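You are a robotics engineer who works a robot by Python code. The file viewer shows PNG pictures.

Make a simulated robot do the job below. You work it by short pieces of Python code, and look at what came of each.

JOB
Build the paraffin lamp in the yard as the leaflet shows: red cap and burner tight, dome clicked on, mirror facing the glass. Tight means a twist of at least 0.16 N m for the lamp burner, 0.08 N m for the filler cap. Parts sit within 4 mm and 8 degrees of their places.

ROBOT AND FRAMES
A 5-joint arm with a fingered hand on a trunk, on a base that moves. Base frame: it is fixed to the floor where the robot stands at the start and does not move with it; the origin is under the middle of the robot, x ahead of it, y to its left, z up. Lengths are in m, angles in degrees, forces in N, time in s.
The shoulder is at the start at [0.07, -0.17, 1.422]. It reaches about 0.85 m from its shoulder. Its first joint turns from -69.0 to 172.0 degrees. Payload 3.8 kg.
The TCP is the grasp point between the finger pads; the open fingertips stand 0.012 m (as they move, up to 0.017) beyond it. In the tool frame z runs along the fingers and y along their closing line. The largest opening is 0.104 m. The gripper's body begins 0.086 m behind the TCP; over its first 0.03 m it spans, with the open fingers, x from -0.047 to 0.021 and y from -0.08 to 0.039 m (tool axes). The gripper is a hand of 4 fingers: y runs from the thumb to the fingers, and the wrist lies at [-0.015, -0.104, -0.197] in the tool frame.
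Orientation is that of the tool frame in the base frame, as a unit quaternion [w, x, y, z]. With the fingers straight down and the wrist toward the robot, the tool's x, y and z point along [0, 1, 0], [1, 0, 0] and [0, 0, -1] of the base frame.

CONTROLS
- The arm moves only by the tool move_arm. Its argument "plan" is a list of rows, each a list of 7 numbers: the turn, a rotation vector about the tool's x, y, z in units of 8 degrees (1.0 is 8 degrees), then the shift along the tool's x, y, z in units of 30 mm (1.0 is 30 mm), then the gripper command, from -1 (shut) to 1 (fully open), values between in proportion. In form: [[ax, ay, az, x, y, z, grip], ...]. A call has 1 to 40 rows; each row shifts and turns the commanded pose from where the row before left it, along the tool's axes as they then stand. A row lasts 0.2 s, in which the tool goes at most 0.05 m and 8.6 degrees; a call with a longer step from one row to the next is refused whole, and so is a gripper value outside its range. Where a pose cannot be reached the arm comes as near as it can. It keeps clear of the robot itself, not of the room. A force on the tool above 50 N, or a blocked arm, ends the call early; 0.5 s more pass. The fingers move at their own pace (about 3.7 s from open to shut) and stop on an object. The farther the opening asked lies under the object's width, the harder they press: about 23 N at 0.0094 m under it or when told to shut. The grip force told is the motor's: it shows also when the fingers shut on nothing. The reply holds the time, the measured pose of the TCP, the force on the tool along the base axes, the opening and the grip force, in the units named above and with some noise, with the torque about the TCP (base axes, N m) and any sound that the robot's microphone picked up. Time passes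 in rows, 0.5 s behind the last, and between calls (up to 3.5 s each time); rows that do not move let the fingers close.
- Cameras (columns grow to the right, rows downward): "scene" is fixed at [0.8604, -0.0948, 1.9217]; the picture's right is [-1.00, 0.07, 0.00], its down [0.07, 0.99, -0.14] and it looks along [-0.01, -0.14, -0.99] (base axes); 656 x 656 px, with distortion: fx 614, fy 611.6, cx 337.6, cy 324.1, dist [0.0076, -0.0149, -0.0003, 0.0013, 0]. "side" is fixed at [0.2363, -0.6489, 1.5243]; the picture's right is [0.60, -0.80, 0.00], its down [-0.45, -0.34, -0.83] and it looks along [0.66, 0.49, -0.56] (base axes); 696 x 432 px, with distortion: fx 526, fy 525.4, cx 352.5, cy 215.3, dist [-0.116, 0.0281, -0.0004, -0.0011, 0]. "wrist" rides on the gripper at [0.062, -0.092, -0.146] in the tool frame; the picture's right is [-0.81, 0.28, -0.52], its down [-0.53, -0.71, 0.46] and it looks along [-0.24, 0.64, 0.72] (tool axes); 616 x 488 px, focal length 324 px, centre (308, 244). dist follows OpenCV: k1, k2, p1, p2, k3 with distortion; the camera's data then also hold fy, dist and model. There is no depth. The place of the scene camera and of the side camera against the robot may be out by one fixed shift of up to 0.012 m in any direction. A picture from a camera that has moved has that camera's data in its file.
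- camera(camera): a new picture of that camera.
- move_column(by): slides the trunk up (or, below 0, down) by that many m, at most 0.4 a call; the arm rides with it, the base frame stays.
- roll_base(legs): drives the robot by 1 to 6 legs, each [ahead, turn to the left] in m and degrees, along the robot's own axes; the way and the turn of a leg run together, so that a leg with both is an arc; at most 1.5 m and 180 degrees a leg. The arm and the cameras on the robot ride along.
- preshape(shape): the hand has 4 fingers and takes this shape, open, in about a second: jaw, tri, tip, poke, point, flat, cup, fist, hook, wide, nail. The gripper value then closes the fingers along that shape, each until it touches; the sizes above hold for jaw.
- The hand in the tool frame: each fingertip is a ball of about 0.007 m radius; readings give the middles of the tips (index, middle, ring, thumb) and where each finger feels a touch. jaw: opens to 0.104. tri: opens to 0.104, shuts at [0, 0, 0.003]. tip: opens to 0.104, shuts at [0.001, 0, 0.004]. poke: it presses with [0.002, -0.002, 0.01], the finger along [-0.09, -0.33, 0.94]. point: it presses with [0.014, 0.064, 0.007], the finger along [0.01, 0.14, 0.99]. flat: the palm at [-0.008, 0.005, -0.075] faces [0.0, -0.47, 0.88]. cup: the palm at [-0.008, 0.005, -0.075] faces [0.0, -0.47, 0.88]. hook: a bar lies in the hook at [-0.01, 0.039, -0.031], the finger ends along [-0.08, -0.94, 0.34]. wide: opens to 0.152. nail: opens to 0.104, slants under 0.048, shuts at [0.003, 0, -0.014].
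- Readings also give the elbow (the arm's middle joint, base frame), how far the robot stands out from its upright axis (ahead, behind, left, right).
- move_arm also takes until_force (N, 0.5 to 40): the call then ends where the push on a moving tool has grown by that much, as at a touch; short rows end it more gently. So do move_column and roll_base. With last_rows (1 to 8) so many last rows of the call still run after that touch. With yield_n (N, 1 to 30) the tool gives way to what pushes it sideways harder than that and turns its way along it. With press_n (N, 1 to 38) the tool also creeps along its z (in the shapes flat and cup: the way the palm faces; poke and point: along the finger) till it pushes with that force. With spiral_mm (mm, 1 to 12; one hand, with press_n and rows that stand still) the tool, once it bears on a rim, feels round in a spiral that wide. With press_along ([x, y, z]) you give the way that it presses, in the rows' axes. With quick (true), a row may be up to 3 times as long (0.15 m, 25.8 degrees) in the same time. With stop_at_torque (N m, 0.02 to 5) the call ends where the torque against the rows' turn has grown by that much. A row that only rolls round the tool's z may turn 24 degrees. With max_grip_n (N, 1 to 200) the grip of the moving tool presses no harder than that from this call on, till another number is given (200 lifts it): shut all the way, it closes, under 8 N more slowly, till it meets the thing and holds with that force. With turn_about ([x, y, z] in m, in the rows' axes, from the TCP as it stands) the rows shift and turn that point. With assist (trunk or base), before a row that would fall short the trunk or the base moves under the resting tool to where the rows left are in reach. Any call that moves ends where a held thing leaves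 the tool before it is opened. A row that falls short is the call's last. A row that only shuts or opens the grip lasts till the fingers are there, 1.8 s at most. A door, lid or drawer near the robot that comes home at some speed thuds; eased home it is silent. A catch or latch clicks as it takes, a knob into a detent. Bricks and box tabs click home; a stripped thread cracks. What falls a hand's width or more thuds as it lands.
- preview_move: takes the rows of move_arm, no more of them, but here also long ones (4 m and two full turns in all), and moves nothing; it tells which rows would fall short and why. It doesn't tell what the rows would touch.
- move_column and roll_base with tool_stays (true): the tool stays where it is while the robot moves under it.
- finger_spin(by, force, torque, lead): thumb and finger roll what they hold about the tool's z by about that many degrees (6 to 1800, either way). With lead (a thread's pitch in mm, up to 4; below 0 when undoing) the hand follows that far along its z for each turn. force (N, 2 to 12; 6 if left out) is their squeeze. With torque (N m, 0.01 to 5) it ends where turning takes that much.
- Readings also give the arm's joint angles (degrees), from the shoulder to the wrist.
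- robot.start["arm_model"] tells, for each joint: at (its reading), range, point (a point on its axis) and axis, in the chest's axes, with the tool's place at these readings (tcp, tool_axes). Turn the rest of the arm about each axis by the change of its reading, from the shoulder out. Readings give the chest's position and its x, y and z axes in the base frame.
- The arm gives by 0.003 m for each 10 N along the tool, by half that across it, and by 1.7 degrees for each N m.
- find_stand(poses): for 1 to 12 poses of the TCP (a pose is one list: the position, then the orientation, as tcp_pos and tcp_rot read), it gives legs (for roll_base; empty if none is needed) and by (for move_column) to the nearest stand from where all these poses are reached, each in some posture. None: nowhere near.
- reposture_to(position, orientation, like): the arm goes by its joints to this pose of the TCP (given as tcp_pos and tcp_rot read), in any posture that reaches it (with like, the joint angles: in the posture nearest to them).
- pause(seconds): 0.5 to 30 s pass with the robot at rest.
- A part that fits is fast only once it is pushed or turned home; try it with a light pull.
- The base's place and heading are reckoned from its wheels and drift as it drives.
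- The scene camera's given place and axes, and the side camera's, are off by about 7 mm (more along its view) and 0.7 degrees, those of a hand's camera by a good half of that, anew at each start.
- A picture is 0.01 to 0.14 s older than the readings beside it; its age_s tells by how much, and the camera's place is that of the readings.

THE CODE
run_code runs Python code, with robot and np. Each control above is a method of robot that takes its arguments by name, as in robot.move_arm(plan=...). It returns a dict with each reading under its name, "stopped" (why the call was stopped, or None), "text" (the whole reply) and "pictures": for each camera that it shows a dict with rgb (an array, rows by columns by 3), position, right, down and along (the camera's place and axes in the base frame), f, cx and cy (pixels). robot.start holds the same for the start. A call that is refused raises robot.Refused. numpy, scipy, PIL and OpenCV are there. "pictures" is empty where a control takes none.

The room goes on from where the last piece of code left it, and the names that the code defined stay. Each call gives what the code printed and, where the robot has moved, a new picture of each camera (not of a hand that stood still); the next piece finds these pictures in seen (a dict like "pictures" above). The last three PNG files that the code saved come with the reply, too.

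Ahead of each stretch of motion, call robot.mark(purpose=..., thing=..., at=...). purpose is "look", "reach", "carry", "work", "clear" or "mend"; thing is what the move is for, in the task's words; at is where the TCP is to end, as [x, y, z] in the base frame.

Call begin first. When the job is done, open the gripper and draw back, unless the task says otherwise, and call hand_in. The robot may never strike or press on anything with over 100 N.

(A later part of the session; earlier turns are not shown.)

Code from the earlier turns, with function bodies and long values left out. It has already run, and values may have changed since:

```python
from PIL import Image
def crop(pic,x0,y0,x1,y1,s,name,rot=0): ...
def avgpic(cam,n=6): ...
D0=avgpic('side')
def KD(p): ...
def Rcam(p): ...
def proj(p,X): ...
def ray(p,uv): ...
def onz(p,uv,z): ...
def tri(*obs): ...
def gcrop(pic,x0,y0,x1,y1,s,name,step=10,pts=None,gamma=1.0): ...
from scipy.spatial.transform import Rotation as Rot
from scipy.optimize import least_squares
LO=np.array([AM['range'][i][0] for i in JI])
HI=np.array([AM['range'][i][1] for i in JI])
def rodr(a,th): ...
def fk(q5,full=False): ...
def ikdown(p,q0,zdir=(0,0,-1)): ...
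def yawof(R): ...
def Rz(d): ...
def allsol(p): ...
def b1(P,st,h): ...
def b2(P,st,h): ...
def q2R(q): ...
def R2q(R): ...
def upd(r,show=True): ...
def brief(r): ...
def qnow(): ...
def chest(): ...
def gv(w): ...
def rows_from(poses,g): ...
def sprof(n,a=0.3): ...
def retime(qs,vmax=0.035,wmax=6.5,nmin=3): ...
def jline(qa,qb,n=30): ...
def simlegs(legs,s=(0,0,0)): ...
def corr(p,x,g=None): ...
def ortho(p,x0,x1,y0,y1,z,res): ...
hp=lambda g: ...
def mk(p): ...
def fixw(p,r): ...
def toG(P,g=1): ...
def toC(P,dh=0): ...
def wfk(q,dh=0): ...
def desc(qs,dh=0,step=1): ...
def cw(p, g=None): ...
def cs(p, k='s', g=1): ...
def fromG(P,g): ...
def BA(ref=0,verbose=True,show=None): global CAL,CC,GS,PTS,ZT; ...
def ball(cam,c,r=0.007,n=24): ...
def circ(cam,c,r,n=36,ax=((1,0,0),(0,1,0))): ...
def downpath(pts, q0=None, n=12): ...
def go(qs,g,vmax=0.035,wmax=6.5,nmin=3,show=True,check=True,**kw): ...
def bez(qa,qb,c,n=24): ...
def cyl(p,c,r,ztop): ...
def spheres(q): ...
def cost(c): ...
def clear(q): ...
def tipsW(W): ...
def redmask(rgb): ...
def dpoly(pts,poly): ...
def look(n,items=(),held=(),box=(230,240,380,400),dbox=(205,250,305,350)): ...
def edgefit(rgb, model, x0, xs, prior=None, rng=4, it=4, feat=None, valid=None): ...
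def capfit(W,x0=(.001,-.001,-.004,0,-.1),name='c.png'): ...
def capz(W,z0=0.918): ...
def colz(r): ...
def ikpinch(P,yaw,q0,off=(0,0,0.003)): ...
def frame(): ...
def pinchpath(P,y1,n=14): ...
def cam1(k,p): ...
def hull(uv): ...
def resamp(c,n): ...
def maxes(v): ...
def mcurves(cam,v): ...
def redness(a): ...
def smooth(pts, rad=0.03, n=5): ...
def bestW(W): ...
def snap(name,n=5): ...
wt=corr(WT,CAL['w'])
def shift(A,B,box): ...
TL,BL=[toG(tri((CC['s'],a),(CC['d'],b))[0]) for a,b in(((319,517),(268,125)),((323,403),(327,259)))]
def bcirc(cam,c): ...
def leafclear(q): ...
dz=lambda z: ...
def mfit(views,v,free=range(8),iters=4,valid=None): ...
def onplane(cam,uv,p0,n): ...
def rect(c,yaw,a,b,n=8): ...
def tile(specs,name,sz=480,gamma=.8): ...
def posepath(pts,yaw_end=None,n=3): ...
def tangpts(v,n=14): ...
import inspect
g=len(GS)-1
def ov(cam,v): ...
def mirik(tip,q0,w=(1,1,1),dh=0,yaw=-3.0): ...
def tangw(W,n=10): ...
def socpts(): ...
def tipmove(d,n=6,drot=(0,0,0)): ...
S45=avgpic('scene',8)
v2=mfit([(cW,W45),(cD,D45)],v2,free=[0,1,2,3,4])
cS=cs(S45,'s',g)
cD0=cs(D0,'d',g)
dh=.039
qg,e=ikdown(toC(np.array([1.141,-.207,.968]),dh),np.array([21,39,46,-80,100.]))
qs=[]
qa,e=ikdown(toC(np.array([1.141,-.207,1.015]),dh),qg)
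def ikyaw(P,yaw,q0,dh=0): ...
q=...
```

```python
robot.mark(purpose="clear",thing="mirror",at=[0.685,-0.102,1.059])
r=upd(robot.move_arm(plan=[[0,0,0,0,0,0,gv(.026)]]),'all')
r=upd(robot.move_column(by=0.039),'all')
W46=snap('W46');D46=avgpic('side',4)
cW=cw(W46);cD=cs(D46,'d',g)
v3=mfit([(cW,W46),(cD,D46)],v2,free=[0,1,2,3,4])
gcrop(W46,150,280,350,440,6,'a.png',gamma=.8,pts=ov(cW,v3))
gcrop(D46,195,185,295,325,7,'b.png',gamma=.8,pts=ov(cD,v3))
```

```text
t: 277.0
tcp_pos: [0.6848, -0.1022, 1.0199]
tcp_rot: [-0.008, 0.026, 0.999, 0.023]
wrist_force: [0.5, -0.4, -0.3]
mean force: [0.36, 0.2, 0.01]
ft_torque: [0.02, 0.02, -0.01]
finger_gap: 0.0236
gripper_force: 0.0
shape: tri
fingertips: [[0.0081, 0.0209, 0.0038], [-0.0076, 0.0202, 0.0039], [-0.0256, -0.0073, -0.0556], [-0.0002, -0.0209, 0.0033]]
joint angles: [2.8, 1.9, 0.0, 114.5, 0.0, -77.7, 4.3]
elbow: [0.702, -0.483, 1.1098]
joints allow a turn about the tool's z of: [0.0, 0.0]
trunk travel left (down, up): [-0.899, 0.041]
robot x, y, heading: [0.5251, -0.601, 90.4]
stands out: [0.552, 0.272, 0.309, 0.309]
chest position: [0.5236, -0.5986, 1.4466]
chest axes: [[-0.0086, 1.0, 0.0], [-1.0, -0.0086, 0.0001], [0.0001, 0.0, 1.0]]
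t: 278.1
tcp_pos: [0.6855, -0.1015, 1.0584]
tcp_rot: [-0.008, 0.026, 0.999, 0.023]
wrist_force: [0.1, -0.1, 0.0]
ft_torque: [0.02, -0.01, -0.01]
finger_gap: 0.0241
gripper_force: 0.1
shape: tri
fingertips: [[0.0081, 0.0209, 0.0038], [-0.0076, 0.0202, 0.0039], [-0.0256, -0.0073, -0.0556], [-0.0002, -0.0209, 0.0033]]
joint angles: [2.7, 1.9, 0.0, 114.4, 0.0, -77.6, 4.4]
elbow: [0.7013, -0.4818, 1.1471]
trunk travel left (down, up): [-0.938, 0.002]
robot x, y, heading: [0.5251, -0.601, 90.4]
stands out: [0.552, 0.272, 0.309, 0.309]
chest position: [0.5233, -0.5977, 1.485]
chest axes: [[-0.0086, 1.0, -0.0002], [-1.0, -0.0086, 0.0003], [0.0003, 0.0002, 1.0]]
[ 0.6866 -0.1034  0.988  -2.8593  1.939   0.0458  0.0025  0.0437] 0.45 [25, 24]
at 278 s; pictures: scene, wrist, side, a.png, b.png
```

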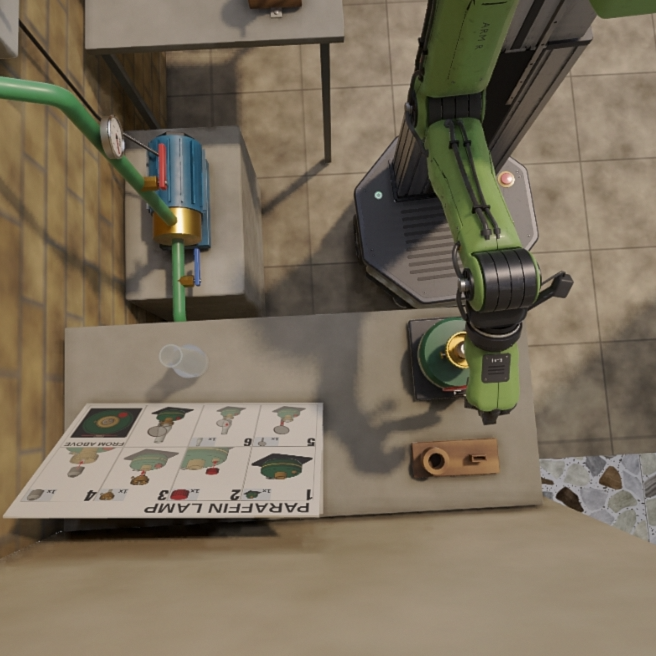

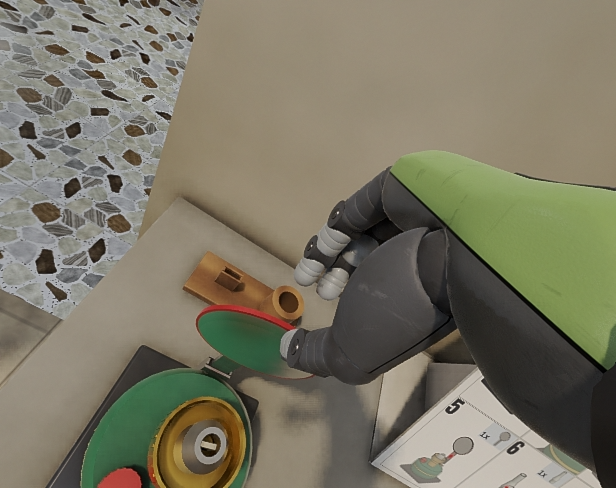

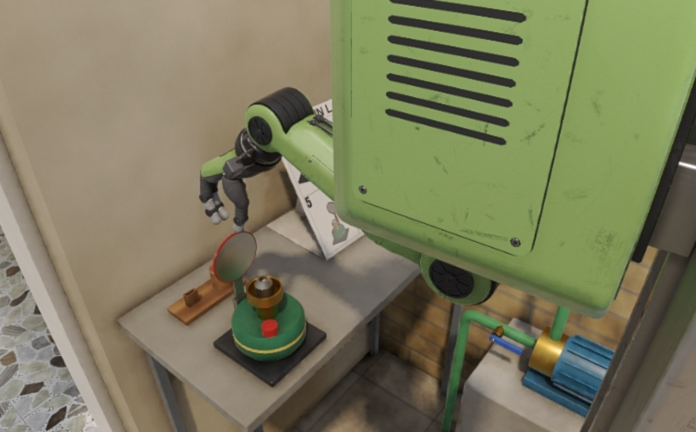

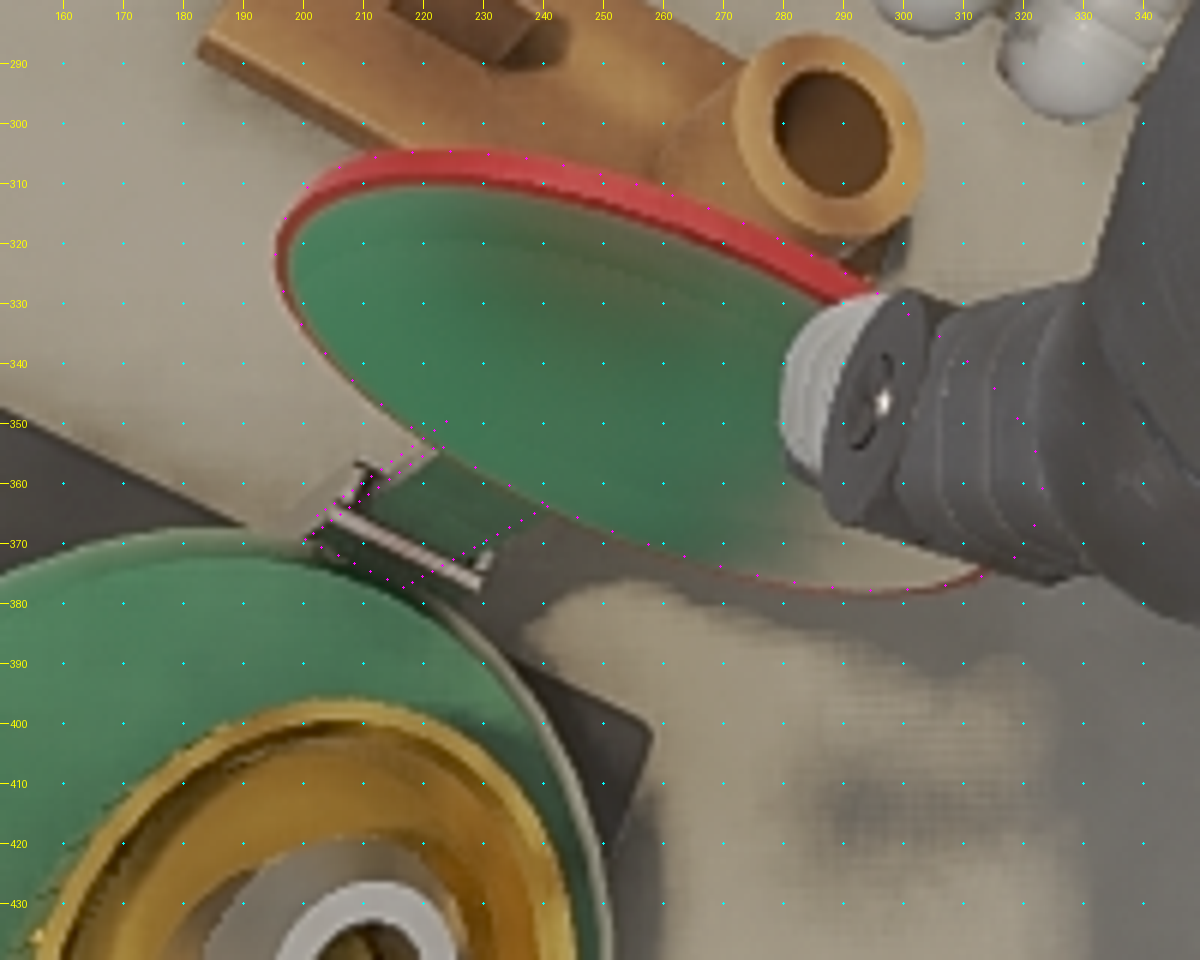

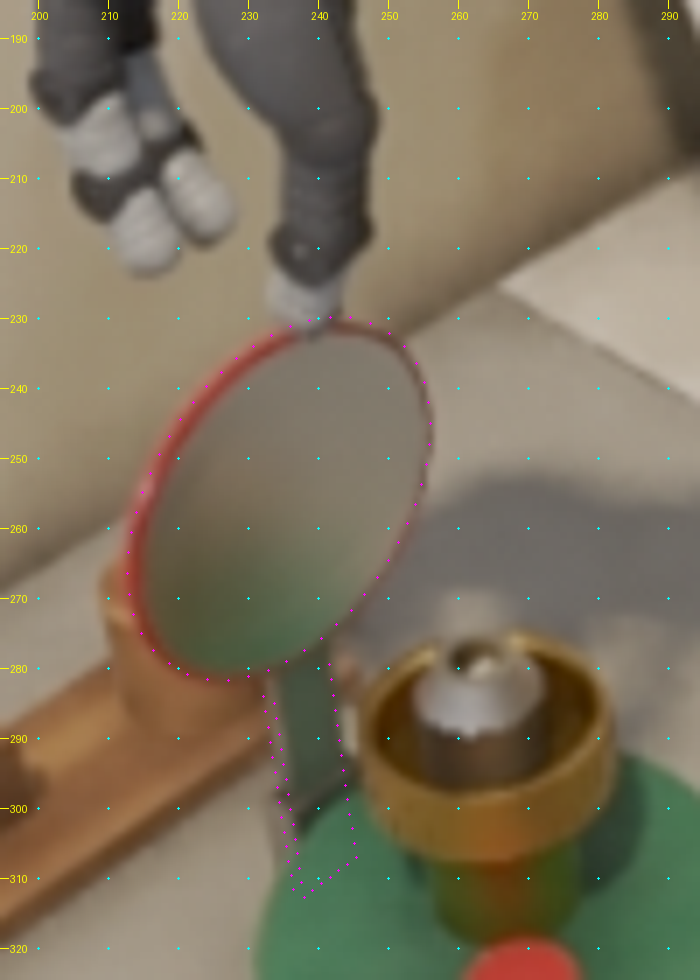

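```python
from scipy.interpolate import PchipInterpolator, CubicSpline
def yawpath(way,q0=None,n=40,kind=PchipInterpolator):
    q=qnow() if q0 is None else q0;T,R,_=wfk(q);Wp=np.array([[*T,yawof(R)]]+[list(w) for w in way],float)
    s=np.r_[0,np.cumsum(np.linalg.norm(np.diff(Wp[:,:3],axis=0),axis=1))];c=kind(s,Wp);qs=[q]
    for t in np.linspace(0,s[-1],n)[1:]:
        w=c(t);q,tl,e=ikyaw(w[:3],w[3],q);assert e<.001,(w,e);qs.append(q)
    return qs
GL=np.array([1.141,-.207])
qs=yawpath([(.76,-.125,1.066,72),(.85,-.152,1.06,50),(.95,-.177,1.045,22),(1.05,-.196,1.03,-8),(1.141,-.207,1.014,-31)])
desc(qs,step=3)
print(min(leafclear(q) for q in qs))
qq=retime(qs);print(len(qq),np.abs(np.diff(qq,axis=0)).max(0))
print(robot.preview_move(plan=rows_from([fk(q) for q in qq],gv(.066)))['text'])
```

```text
[ 0.685 -0.102  1.058] yaw 87.0 z [-0.01  0.04 -1.  ] q [  3.   2. 114. -78.   4.] elb [ 0.7  -0.48  1.15] wr [ 0.7  -0.22  1.25] cam [ 0.62 -0.2   1.2 ]
[ 0.72  -0.113  1.064] yaw 80.4 z [-0.01 -0.   -1.  ] q [  3.   7. 116. -83.  12.] elb [ 0.73 -0.48  1.15] wr [ 0.72 -0.22  1.26] cam [ 0.64 -0.19  1.21]
[ 0.755 -0.123  1.066] yaw 73.2 z [-0. -0. -1.] q [  1.  12. 118. -84.  21.] elb [ 0.76 -0.49  1.15] wr [ 0.74 -0.23  1.26] cam [ 0.67 -0.19  1.21]
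[ 0.789 -0.134  1.065] yaw 65.3 z [-0. -0. -1.] q [ -0.  18. 118. -85.  31.] elb [ 0.79 -0.5   1.16] wr [ 0.76 -0.24  1.26] cam [ 0.69 -0.19  1.21]
[ 0.824 -0.145  1.062] yaw 56.7 z [-0.01 -0.   -1.  ] q [ -2.  23. 118. -86.  41.] elb [ 0.82 -0.51  1.17] wr [ 0.78 -0.24  1.26] cam [ 0.72 -0.19  1.21]
[ 0.859 -0.154  1.059] yaw 47.7 z [-0. -0. -1.] q [ -3.  28. 116. -87.  51.] elb [ 0.85 -0.51  1.18] wr [ 0.8  -0.24  1.26] cam [ 0.75 -0.18  1.21]
[ 0.894 -0.164  1.054] yaw 38.1 z [-0. -0. -1.] q [ -4.  32. 114. -89.  60.] elb [ 0.87 -0.51  1.19] wr [ 0.82 -0.24  1.25] cam [ 0.78 -0.17  1.2 ]
[ 0.929 -0.172  1.048] yaw 28.2 z [ 0.01  0.   -1.  ] q [ -4.  35. 110. -91.  69.] elb [ 0.88 -0.51  1.2 ] wr [ 0.84 -0.23  1.25] cam [ 0.82 -0.16  1.19]
[ 0.964 -0.18   1.043] yaw 18.0 z [ 0.02 -0.   -1.  ] q [ -3.  37. 105. -93.  77.] elb [ 0.9  -0.51  1.21] wr [ 0.87 -0.23  1.24] cam [ 0.85 -0.15  1.19]
[ 0.999 -0.187  1.038] yaw 7.1 z [ 0.03 -0.01 -1.  ] q [ -0.  39.  99. -95.  85.] elb [ 0.9  -0.5   1.22] wr [ 0.89 -0.21  1.23] cam [ 0.89 -0.14  1.18]
[ 1.034 -0.194  1.032] yaw -3.6 z [ 0.05 -0.02 -1.  ] q [  3.  40.  92. -97.  91.] elb [ 0.91 -0.48  1.23] wr [ 0.92 -0.2   1.22] cam [ 0.94 -0.12  1.17]
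[ 1.07  -0.199  1.027] yaw -13.3 z [ 0.06 -0.03 -1.  ] q [  7.  41.  82. -97.  95.] elb [ 0.91 -0.47  1.23] wr [ 0.95 -0.18  1.22] cam [ 0.99 -0.11  1.17]
[ 1.105 -0.203  1.021] yaw -22.5 z [ 0.06 -0.04 -1.  ] q [ 13.  41.  71. -96.  99.] elb [ 0.92 -0.44  1.24] wr [ 0.99 -0.17  1.21] cam [ 1.04 -0.1   1.16]
[ 1.141 -0.207  1.014] yaw -31.0 z [ 0.04 -0.04 -1.  ] q [ 20.  42.  56. -92. 101.] elb [ 0.92 -0.41  1.26] wr [ 1.04 -0.16  1.21] cam [ 1.09 -0.1   1.15]
0.11750315127082939
23 [4.14587108 4.52260421 8.31205786 2.69918348 7.61437889]
every row is in reach
fingertips at the last pose, as now bent (base frame): [[1.163, -0.21, 1.011], [1.155, -0.223, 1.011], [1.121, -0.222, 1.07], [1.123, -0.195, 1.01]]
at 278 s; pictures: scene, wrist, side
```

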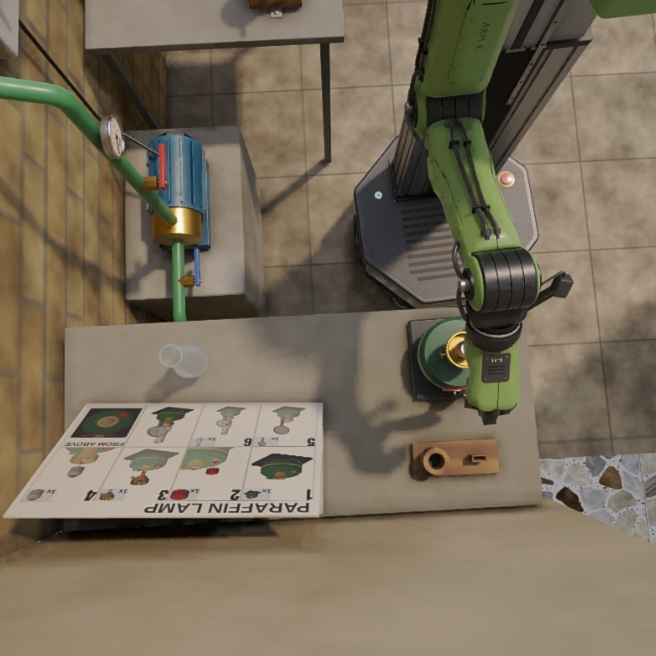

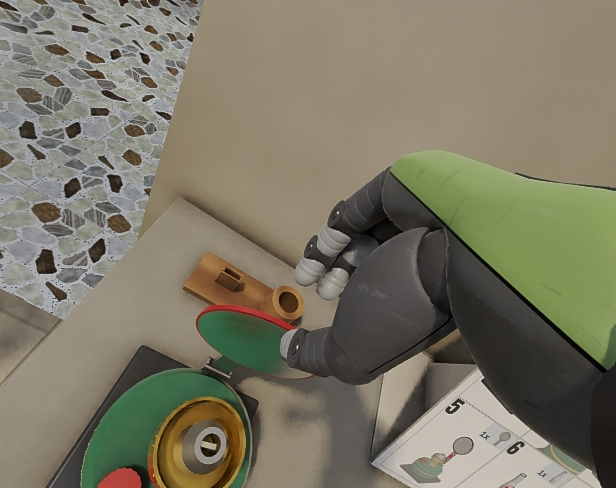

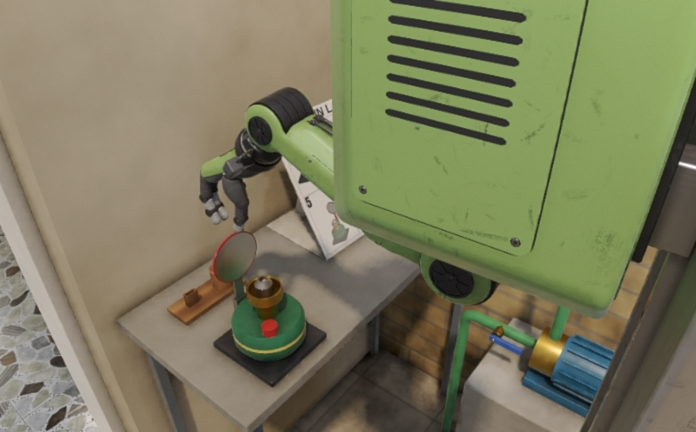

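```python
robot.mark(purpose="reach",thing="glass",at=[1.141,-0.207,0.97])
r=go(qs,gv(.064),show='all')
W47=snap('W47');S47=avgpic('scene',4)
cW=cw(W47)
PROF=[(0.8195,.0238),(0.9857,.018)]
gcrop(W47,150,230,370,420,5,'a.png',pts=np.vstack([circ(cW,[*GL,z],r_) for z,r_ in PROF]))
print(W47['tcp'],yawof(W47['Rt']),W47['Rt'][:,2])
```

```text
t: 283.0
tcp_pos: [1.139, -0.2059, 1.0145]
tcp_rot: [0.027, 0.871, 0.491, 0.005]
wrist_force: [-0.6, 0.2, 0.0]
ft_torque: [0.01, 0.0, 0.0]
finger_gap: 0.0621
gripper_force: 0.0
shape: tri
fingertips: [[0.0079, 0.0381, 0.004], [-0.009, 0.0393, 0.0047], [-0.0256, -0.0073, -0.0556], [-0.0006, -0.0404, 0.0032]]
joint angles: [20.1, 41.8, 0.0, 56.6, 0.0, -92.6, 100.7]
elbow: [0.9144, -0.4092, 1.2583]
joints allow a turn about the tool's z of: [0.0, 0.0]
trunk travel left (down, up): [-0.938, 0.002]
robot x, y, heading: [0.5251, -0.601, 90.4]
stands out: [0.523, 0.272, 0.309, 0.678]
chest position: [0.5233, -0.5981, 1.4849]
chest axes: [[-0.0086, 1.0, 0.0001], [-1.0, -0.0086, 0.0003], [0.0003, -0.0001, 1.0]]
[ 1.13906485 -0.20577214  1.0147154 ] -31.15519663390816 [ 0.03290126 -0.04018452 -0.99865045]
at 283 s; pictures: scene, wrist, side, a.png
```

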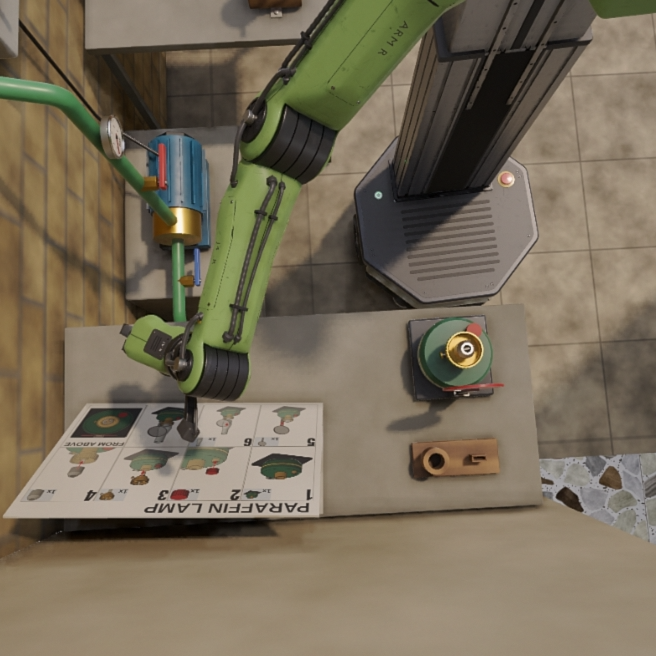

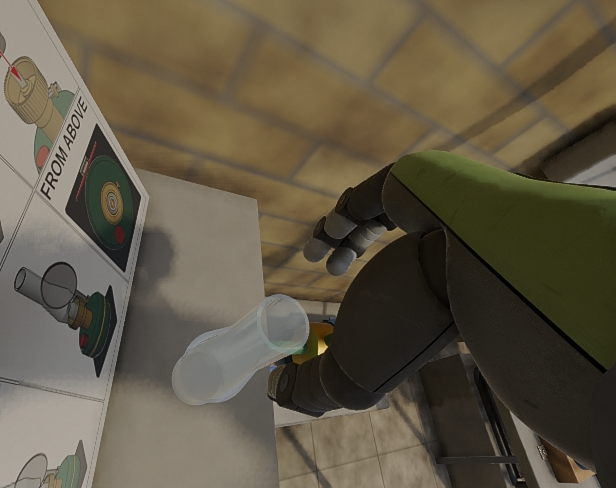

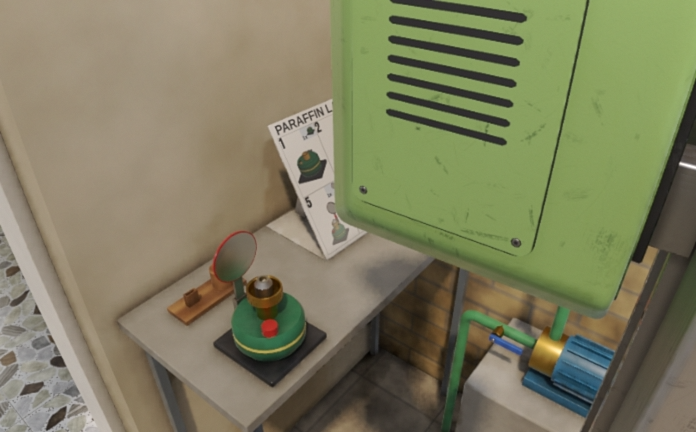

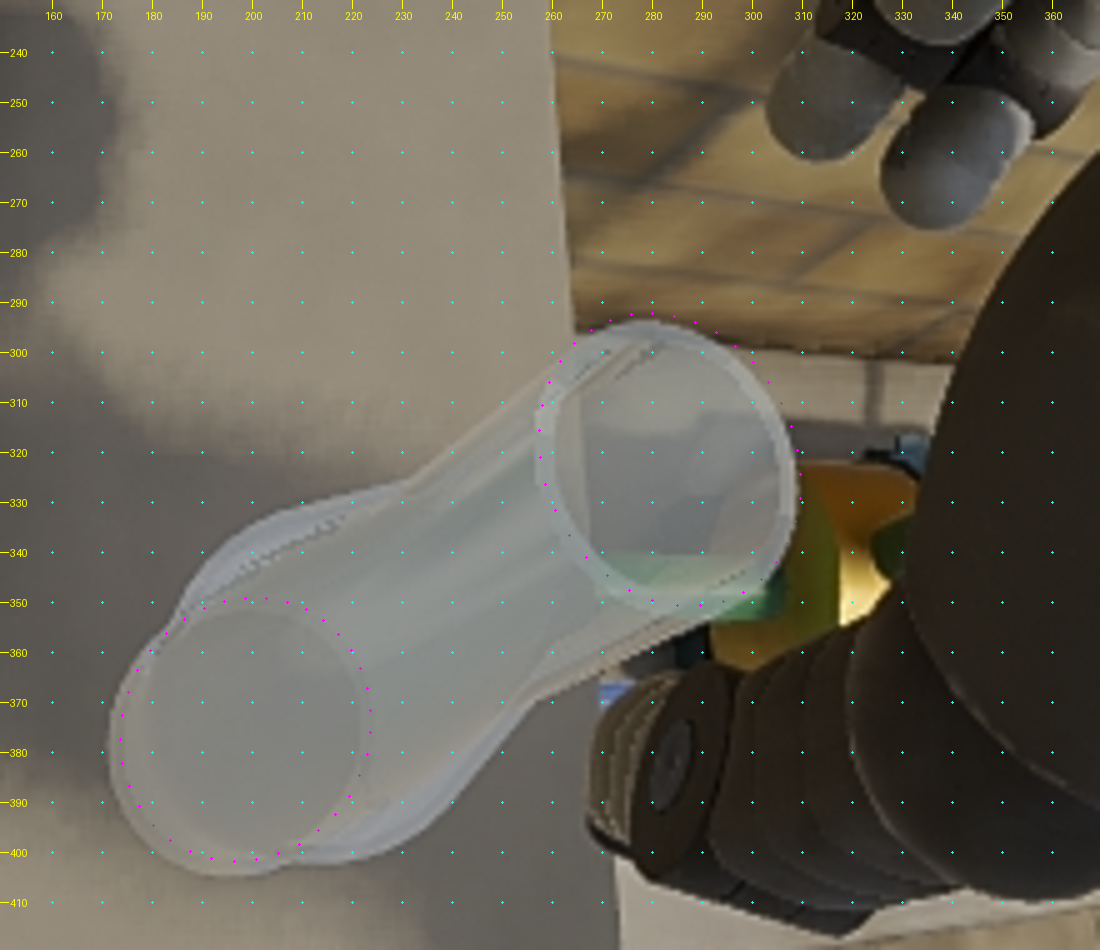

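```python
def gm(x): return [circ(cW,[x[0],x[1],x[2]],x[3],60),circ(cW,[x[0],x[1],x[2]],x[4],60),circ(cW,[x[0],x[1],.8195],x[5],60)]
def gvalid(c):
    if c[:,0].mean()<230: return (c[:,1]>362)&(c[:,0]<203)
    return np.ones(len(c),bool)
x,e,n=edgefit(W47['rgb'],gm,[1.1395,-.207,.9857,.0182,.016,.0248],[1e-3]*6,rng=2,valid=gvalid);print(x,e,n)
GX=x
gcrop(W47,160,280,320,415,7,'a.png',pts=np.vstack(gm(x)))
Image.fromarray((255*(W47['rgb']/255)**.7).astype(np.uint8)).crop((0,80,170,400)).rotate(-90,expand=True).resize((1440,765),Image.LANCZOS).save('b.png')
gcrop(S47,400,305,515,410,9,'c.png')
```

```text
[ 1.13984064 -0.2060469   0.98583228  0.01809002  0.01541239  0.0250354 ] 0.12198551462602486 129
at 283 s; pictures: a.png, b.png, c.png
```

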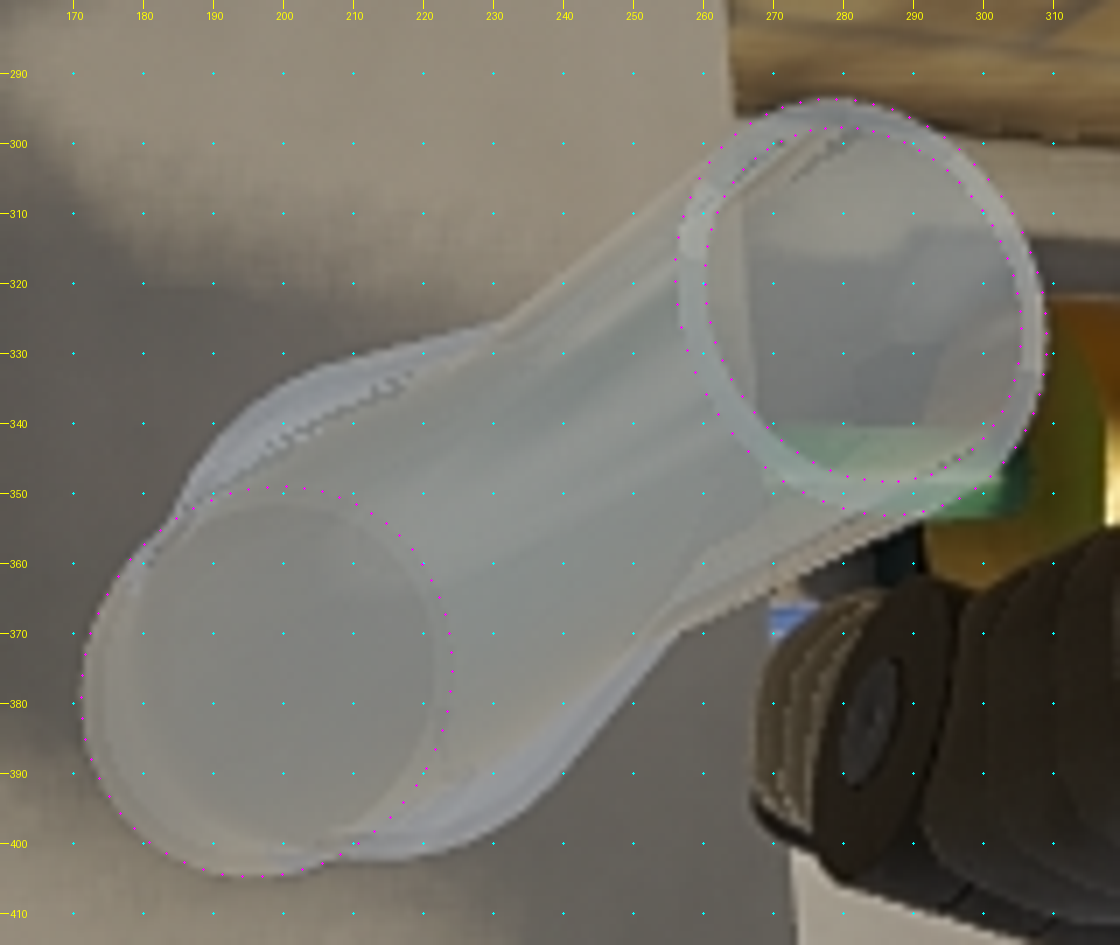

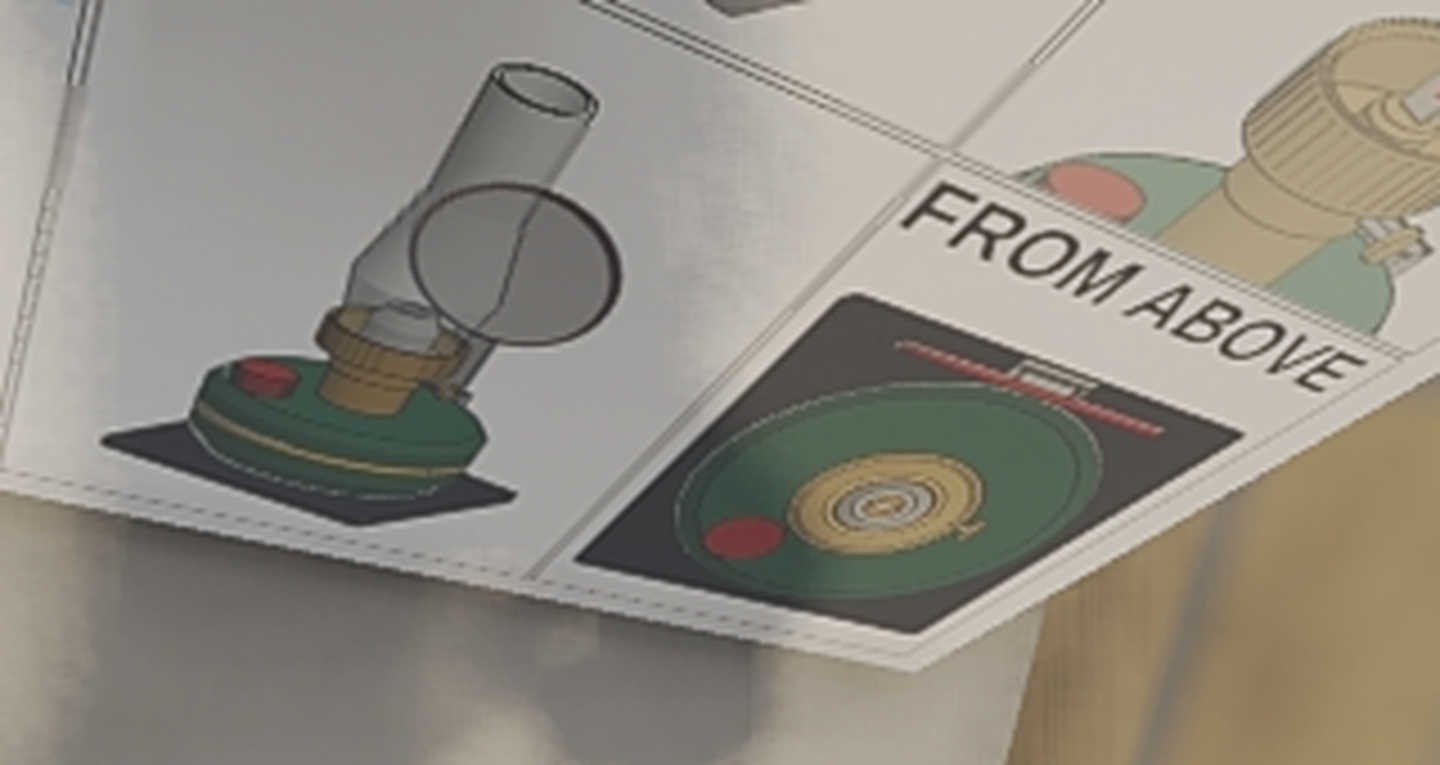

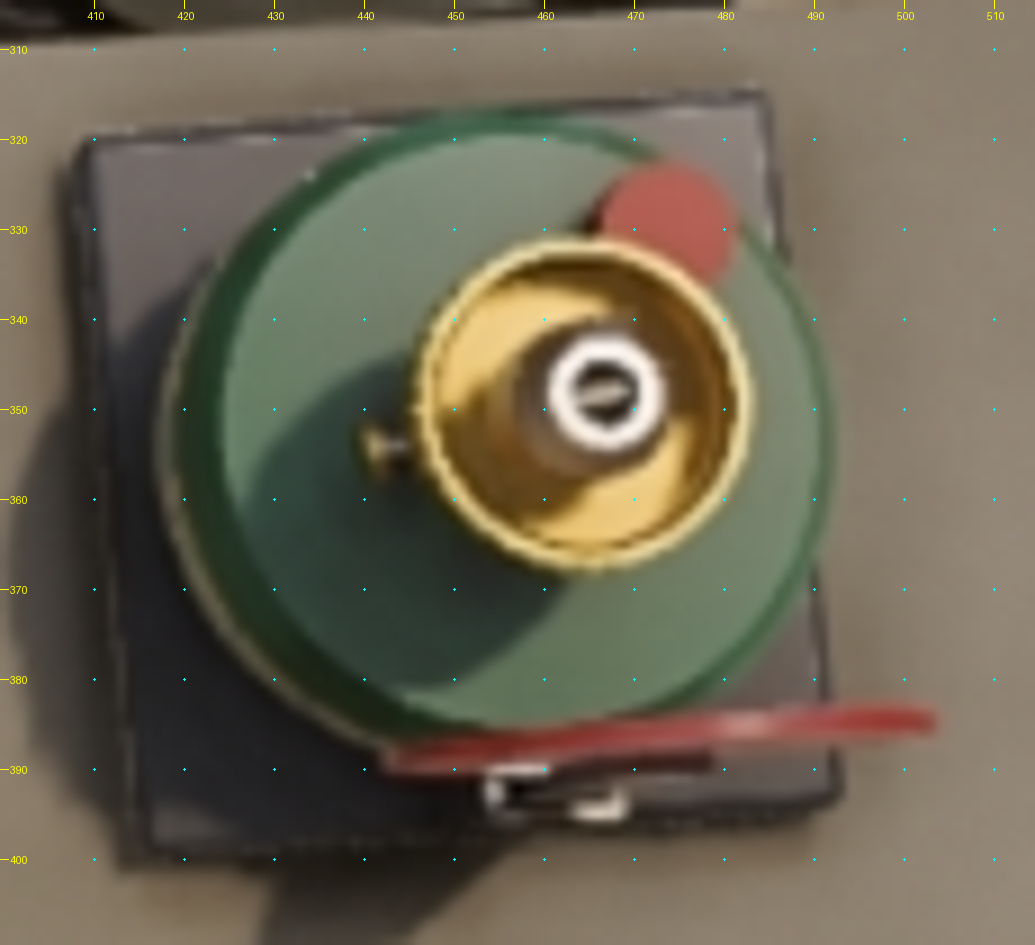

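```python
P=np.array([GX[0]+.0003,GX[1],.969])
qg,e=ikdown(toC(P),qnow());print(qg,e,wfk(qnow())[0])
qs=jline(qnow(),qg,8);desc(qs,step=2)
r=go(qs,gv(.056),vmax=.015,show='all')
W48=snap('W48');cW=cw(W48)
def gvalid(c):
    if c[:,0].mean()<250: return (c[:,1]>c[:,1].mean()-14)&(c[:,0]<c[:,0].mean()+5)
    return c[:,0]<335
x,e,n=edgefit(W48['rgb'],gm,GX,[1e-3]*6,rng=4,valid=gvalid,prior=lambda v:(v[2:]-GX[2:])*2e4);print(x,e,n)
gcrop(W48,170,220,390,410,5,'a.png',pts=np.vstack(gm(x)),gamma=.8)
print(W48['tcp'],yawof(W48['Rt']),W48['Rt'][:,2],'glass in tool',W48['Rt'].T@(np.array([x[0],x[1],.965])-W48['tcp']))
```

```text
[ 21.75131667  39.49067535  46.45756103 -81.92418317 100.92323885] 4.392689823204523e-11 [ 1.13905968 -0.20561093  1.01495455]
[ 1.139 -0.206  1.015] yaw -31.0 z [ 0.03 -0.04 -1.  ] q [ 20.  42.  57. -93. 101.] elb [ 0.92 -0.41  1.26] wr [ 1.04 -0.16  1.21] cam [ 1.09 -0.1   1.16]
[ 1.14  -0.205  1.002] yaw -30.8 z [ 0.02 -0.03 -1.  ] q [ 21.  41.  54. -90. 101.] elb [ 0.91 -0.41  1.26] wr [ 1.04 -0.16  1.2 ] cam [ 1.09 -0.1   1.14]
[ 1.141 -0.205  0.989] yaw -30.5 z [ 0.01 -0.02 -1.  ] q [ 21.  40.  51. -86. 101.] elb [ 0.91 -0.41  1.26] wr [ 1.04 -0.16  1.18] cam [ 1.09 -0.1   1.13]
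[ 1.14  -0.206  0.976] yaw -30.2 z [ 0.   -0.01 -1.  ] q [ 22.  40.  48. -83. 101.] elb [ 0.91 -0.4   1.25] wr [ 1.04 -0.17  1.17] cam [ 1.09 -0.1   1.12]
t: 284.4
tcp_pos: [1.141, -0.2072, 0.9696]
tcp_rot: [0.001, 0.866, 0.5, 0.001]
wrist_force: [0.5, 0.1, 0.5]
ft_torque: [0.02, 0.02, 0.03]
finger_gap: 0.056
gripper_force: 0.1
shape: tri
fingertips: [[0.0079, 0.0346, 0.004], [-0.0097, 0.0355, 0.0037], [-0.0256, -0.0068, -0.0546], [-0.0002, -0.036, 0.003]]
joint angles: [21.3, 39.6, 0.0, 46.8, 0.0, -81.8, 101.1]
elbow: [0.9051, -0.4022, 1.2521]
joints allow a turn about the tool's z of: [0.0, 0.0]
trunk travel left (down, up): [-0.938, 0.002]
robot x, y, heading: [0.5251, -0.601, 90.4]
stands out: [0.515, 0.272, 0.309, 0.68]
chest position: [0.5232, -0.5978, 1.4849]
chest axes: [[-0.0086, 1.0, -0.0001], [-1.0, -0.0086, 0.0003], [0.0003, 0.0001, 1.0]]
[ 1.14013015 -0.20708509  0.9858347   0.01809084  0.01540821  0.02503982] 0.10169759571669944 86
[ 1.14107229 -0.20735018  0.96881855] -29.9657991503921 [ 4.28248951e-03  2.41499943e-04 -9.99990801e-01] glass in tool [-0.00024989 -0.00096231  0.00381455]
at 284 s; pictures: scene, wrist, side, a.png
```

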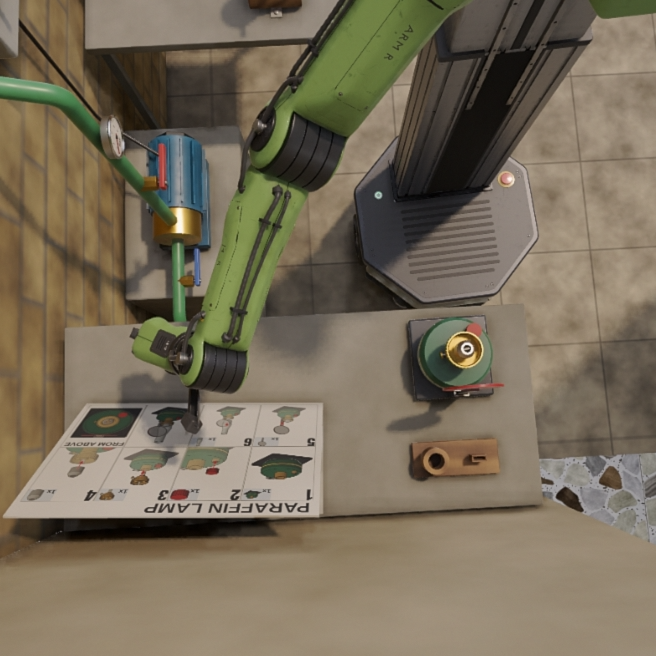

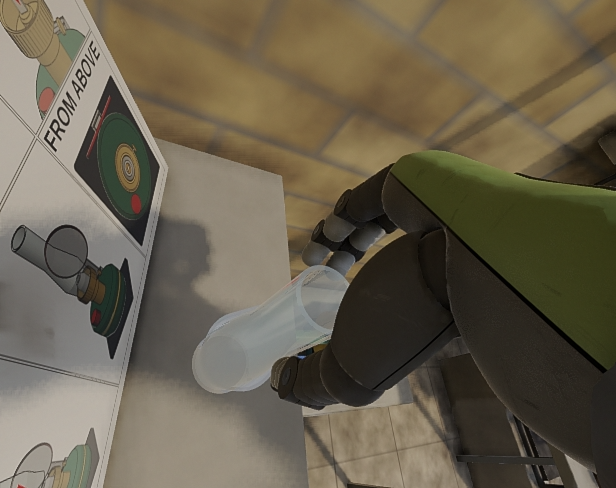

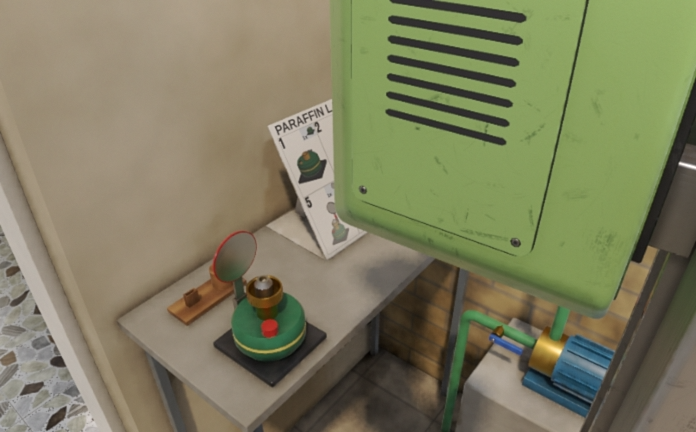

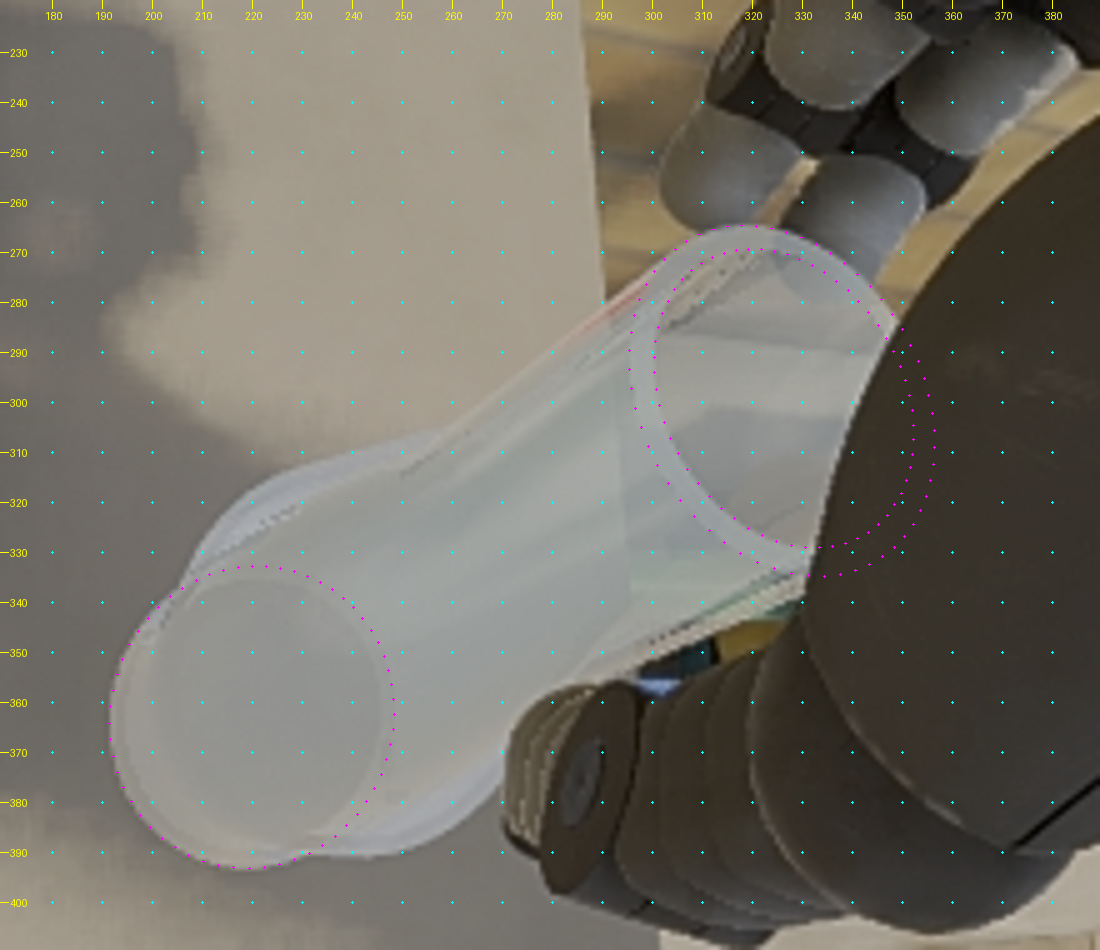

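```python
r=upd(robot.move_arm(plan=[[0,0,0,0,0,0,-1]]*3,max_grip_n=7),'all')
W49=snap('W49')
GH=.9858-.8195
def gt(x):
    top=np.array(x[:3]);R=Rot.from_rotvec([x[3],x[4],0],degrees=True).as_matrix();ax=(R[:,0],R[:,1])
    return [circ(wt,top,.01809,60,ax),circ(wt,top,.01541,60,ax),circ(wt,top+R[:,2]*GH,.02504,60,ax)]
def gfit(W,x0,rng=4):
    def val(c):
        if c[:,0].mean()<260: return (c[:,1]>c[:,1].mean()-18)&(c[:,0]<c[:,0].mean()+5)
        return c[:,0]<328+np.clip(320-c[:,1],0,40)*.35
    x,e,n=edgefit(W['rgb'],gt,x0,[1e-3]*3+[.3,.3],rng=rng,valid=val)
    R=Rot.from_rotvec([x[3],x[4],0],degrees=True).as_matrix();b=x[:3]+R[:,2]*GH
    print('glass in tool',x.round(4),round(e,2),n,'bottom tool',b.round(4),'bottom world',(W['tcp']+W['Rt']@b).round(4),'axis',(W['Rt']@R[:,2]).round(3));return x,b,R[:,2]
gx0=gfit(W48,[0,-.001,-.017,0,0])[0]
gx,gb,ga=gfit(W49,gx0)
gcrop(W49,170,220,390,410,5,'a.png',pts=np.vstack(gt(gx)),gamma=.8)
```

```text
t: 286.7
tcp_pos: [1.1413, -0.2074, 0.9701]
tcp_rot: [0.001, 0.866, 0.5, 0.001]
wrist_force: [-1.0, 0.6, 1.2]
mean force: [0.38, 0.07, 0.16]
ft_torque: [-0.01, 0.03, -0.04]
finger_gap: 0.0273
gripper_force: 5.6
shape: tri
fingertips: [[0.0092, 0.0189, 0.0035], [-0.0091, 0.0195, 0.0032], [-0.0246, -0.0063, -0.0637], [0.0001, -0.0262, 0.0025]]
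touch: [[0.0084, 0.0148, 0.0039], [-0.0064, 0.0129, 0.0042], -, [0.001, -0.0203, 0.0034]]
joint angles: [21.3, 39.6, 0.0, 46.8, 0.0, -81.8, 101.1]
elbow: [0.9072, -0.4026, 1.2514]
joints allow a turn about the tool's z of: [0.0, 0.0]
trunk travel left (down, up): [-0.938, 0.002]
robot x, y, heading: [0.5251, -0.601, 90.4]
stands out: [0.514, 0.272, 0.309, 0.672]
chest position: [0.5232, -0.598, 1.485]
chest axes: [[-0.0087, 1.0, 0.0001], [-1.0, -0.0087, 0.0002], [0.0002, -0.0001, 1.0]]
glass in tool [-2.000e-04 -1.000e-03 -1.720e-02  2.041e-01 -1.184e-01] 0.1 88 bottom tool [-0.0005 -0.0016  0.1491] bottom world [ 1.1401 -0.207   0.8197] axis [ 0.  0. -1.]
glass in tool [-3.000e-04 -1.900e-03 -1.920e-02  4.453e-01  2.305e-01] 0.29 62 bottom tool [ 0.0004 -0.0032  0.1471] bottom world [ 1.1393 -0.2054  0.8219] axis [ 0.     0.008 -1.   ]
at 287 s; pictures: scene, wrist, side, a.png
```

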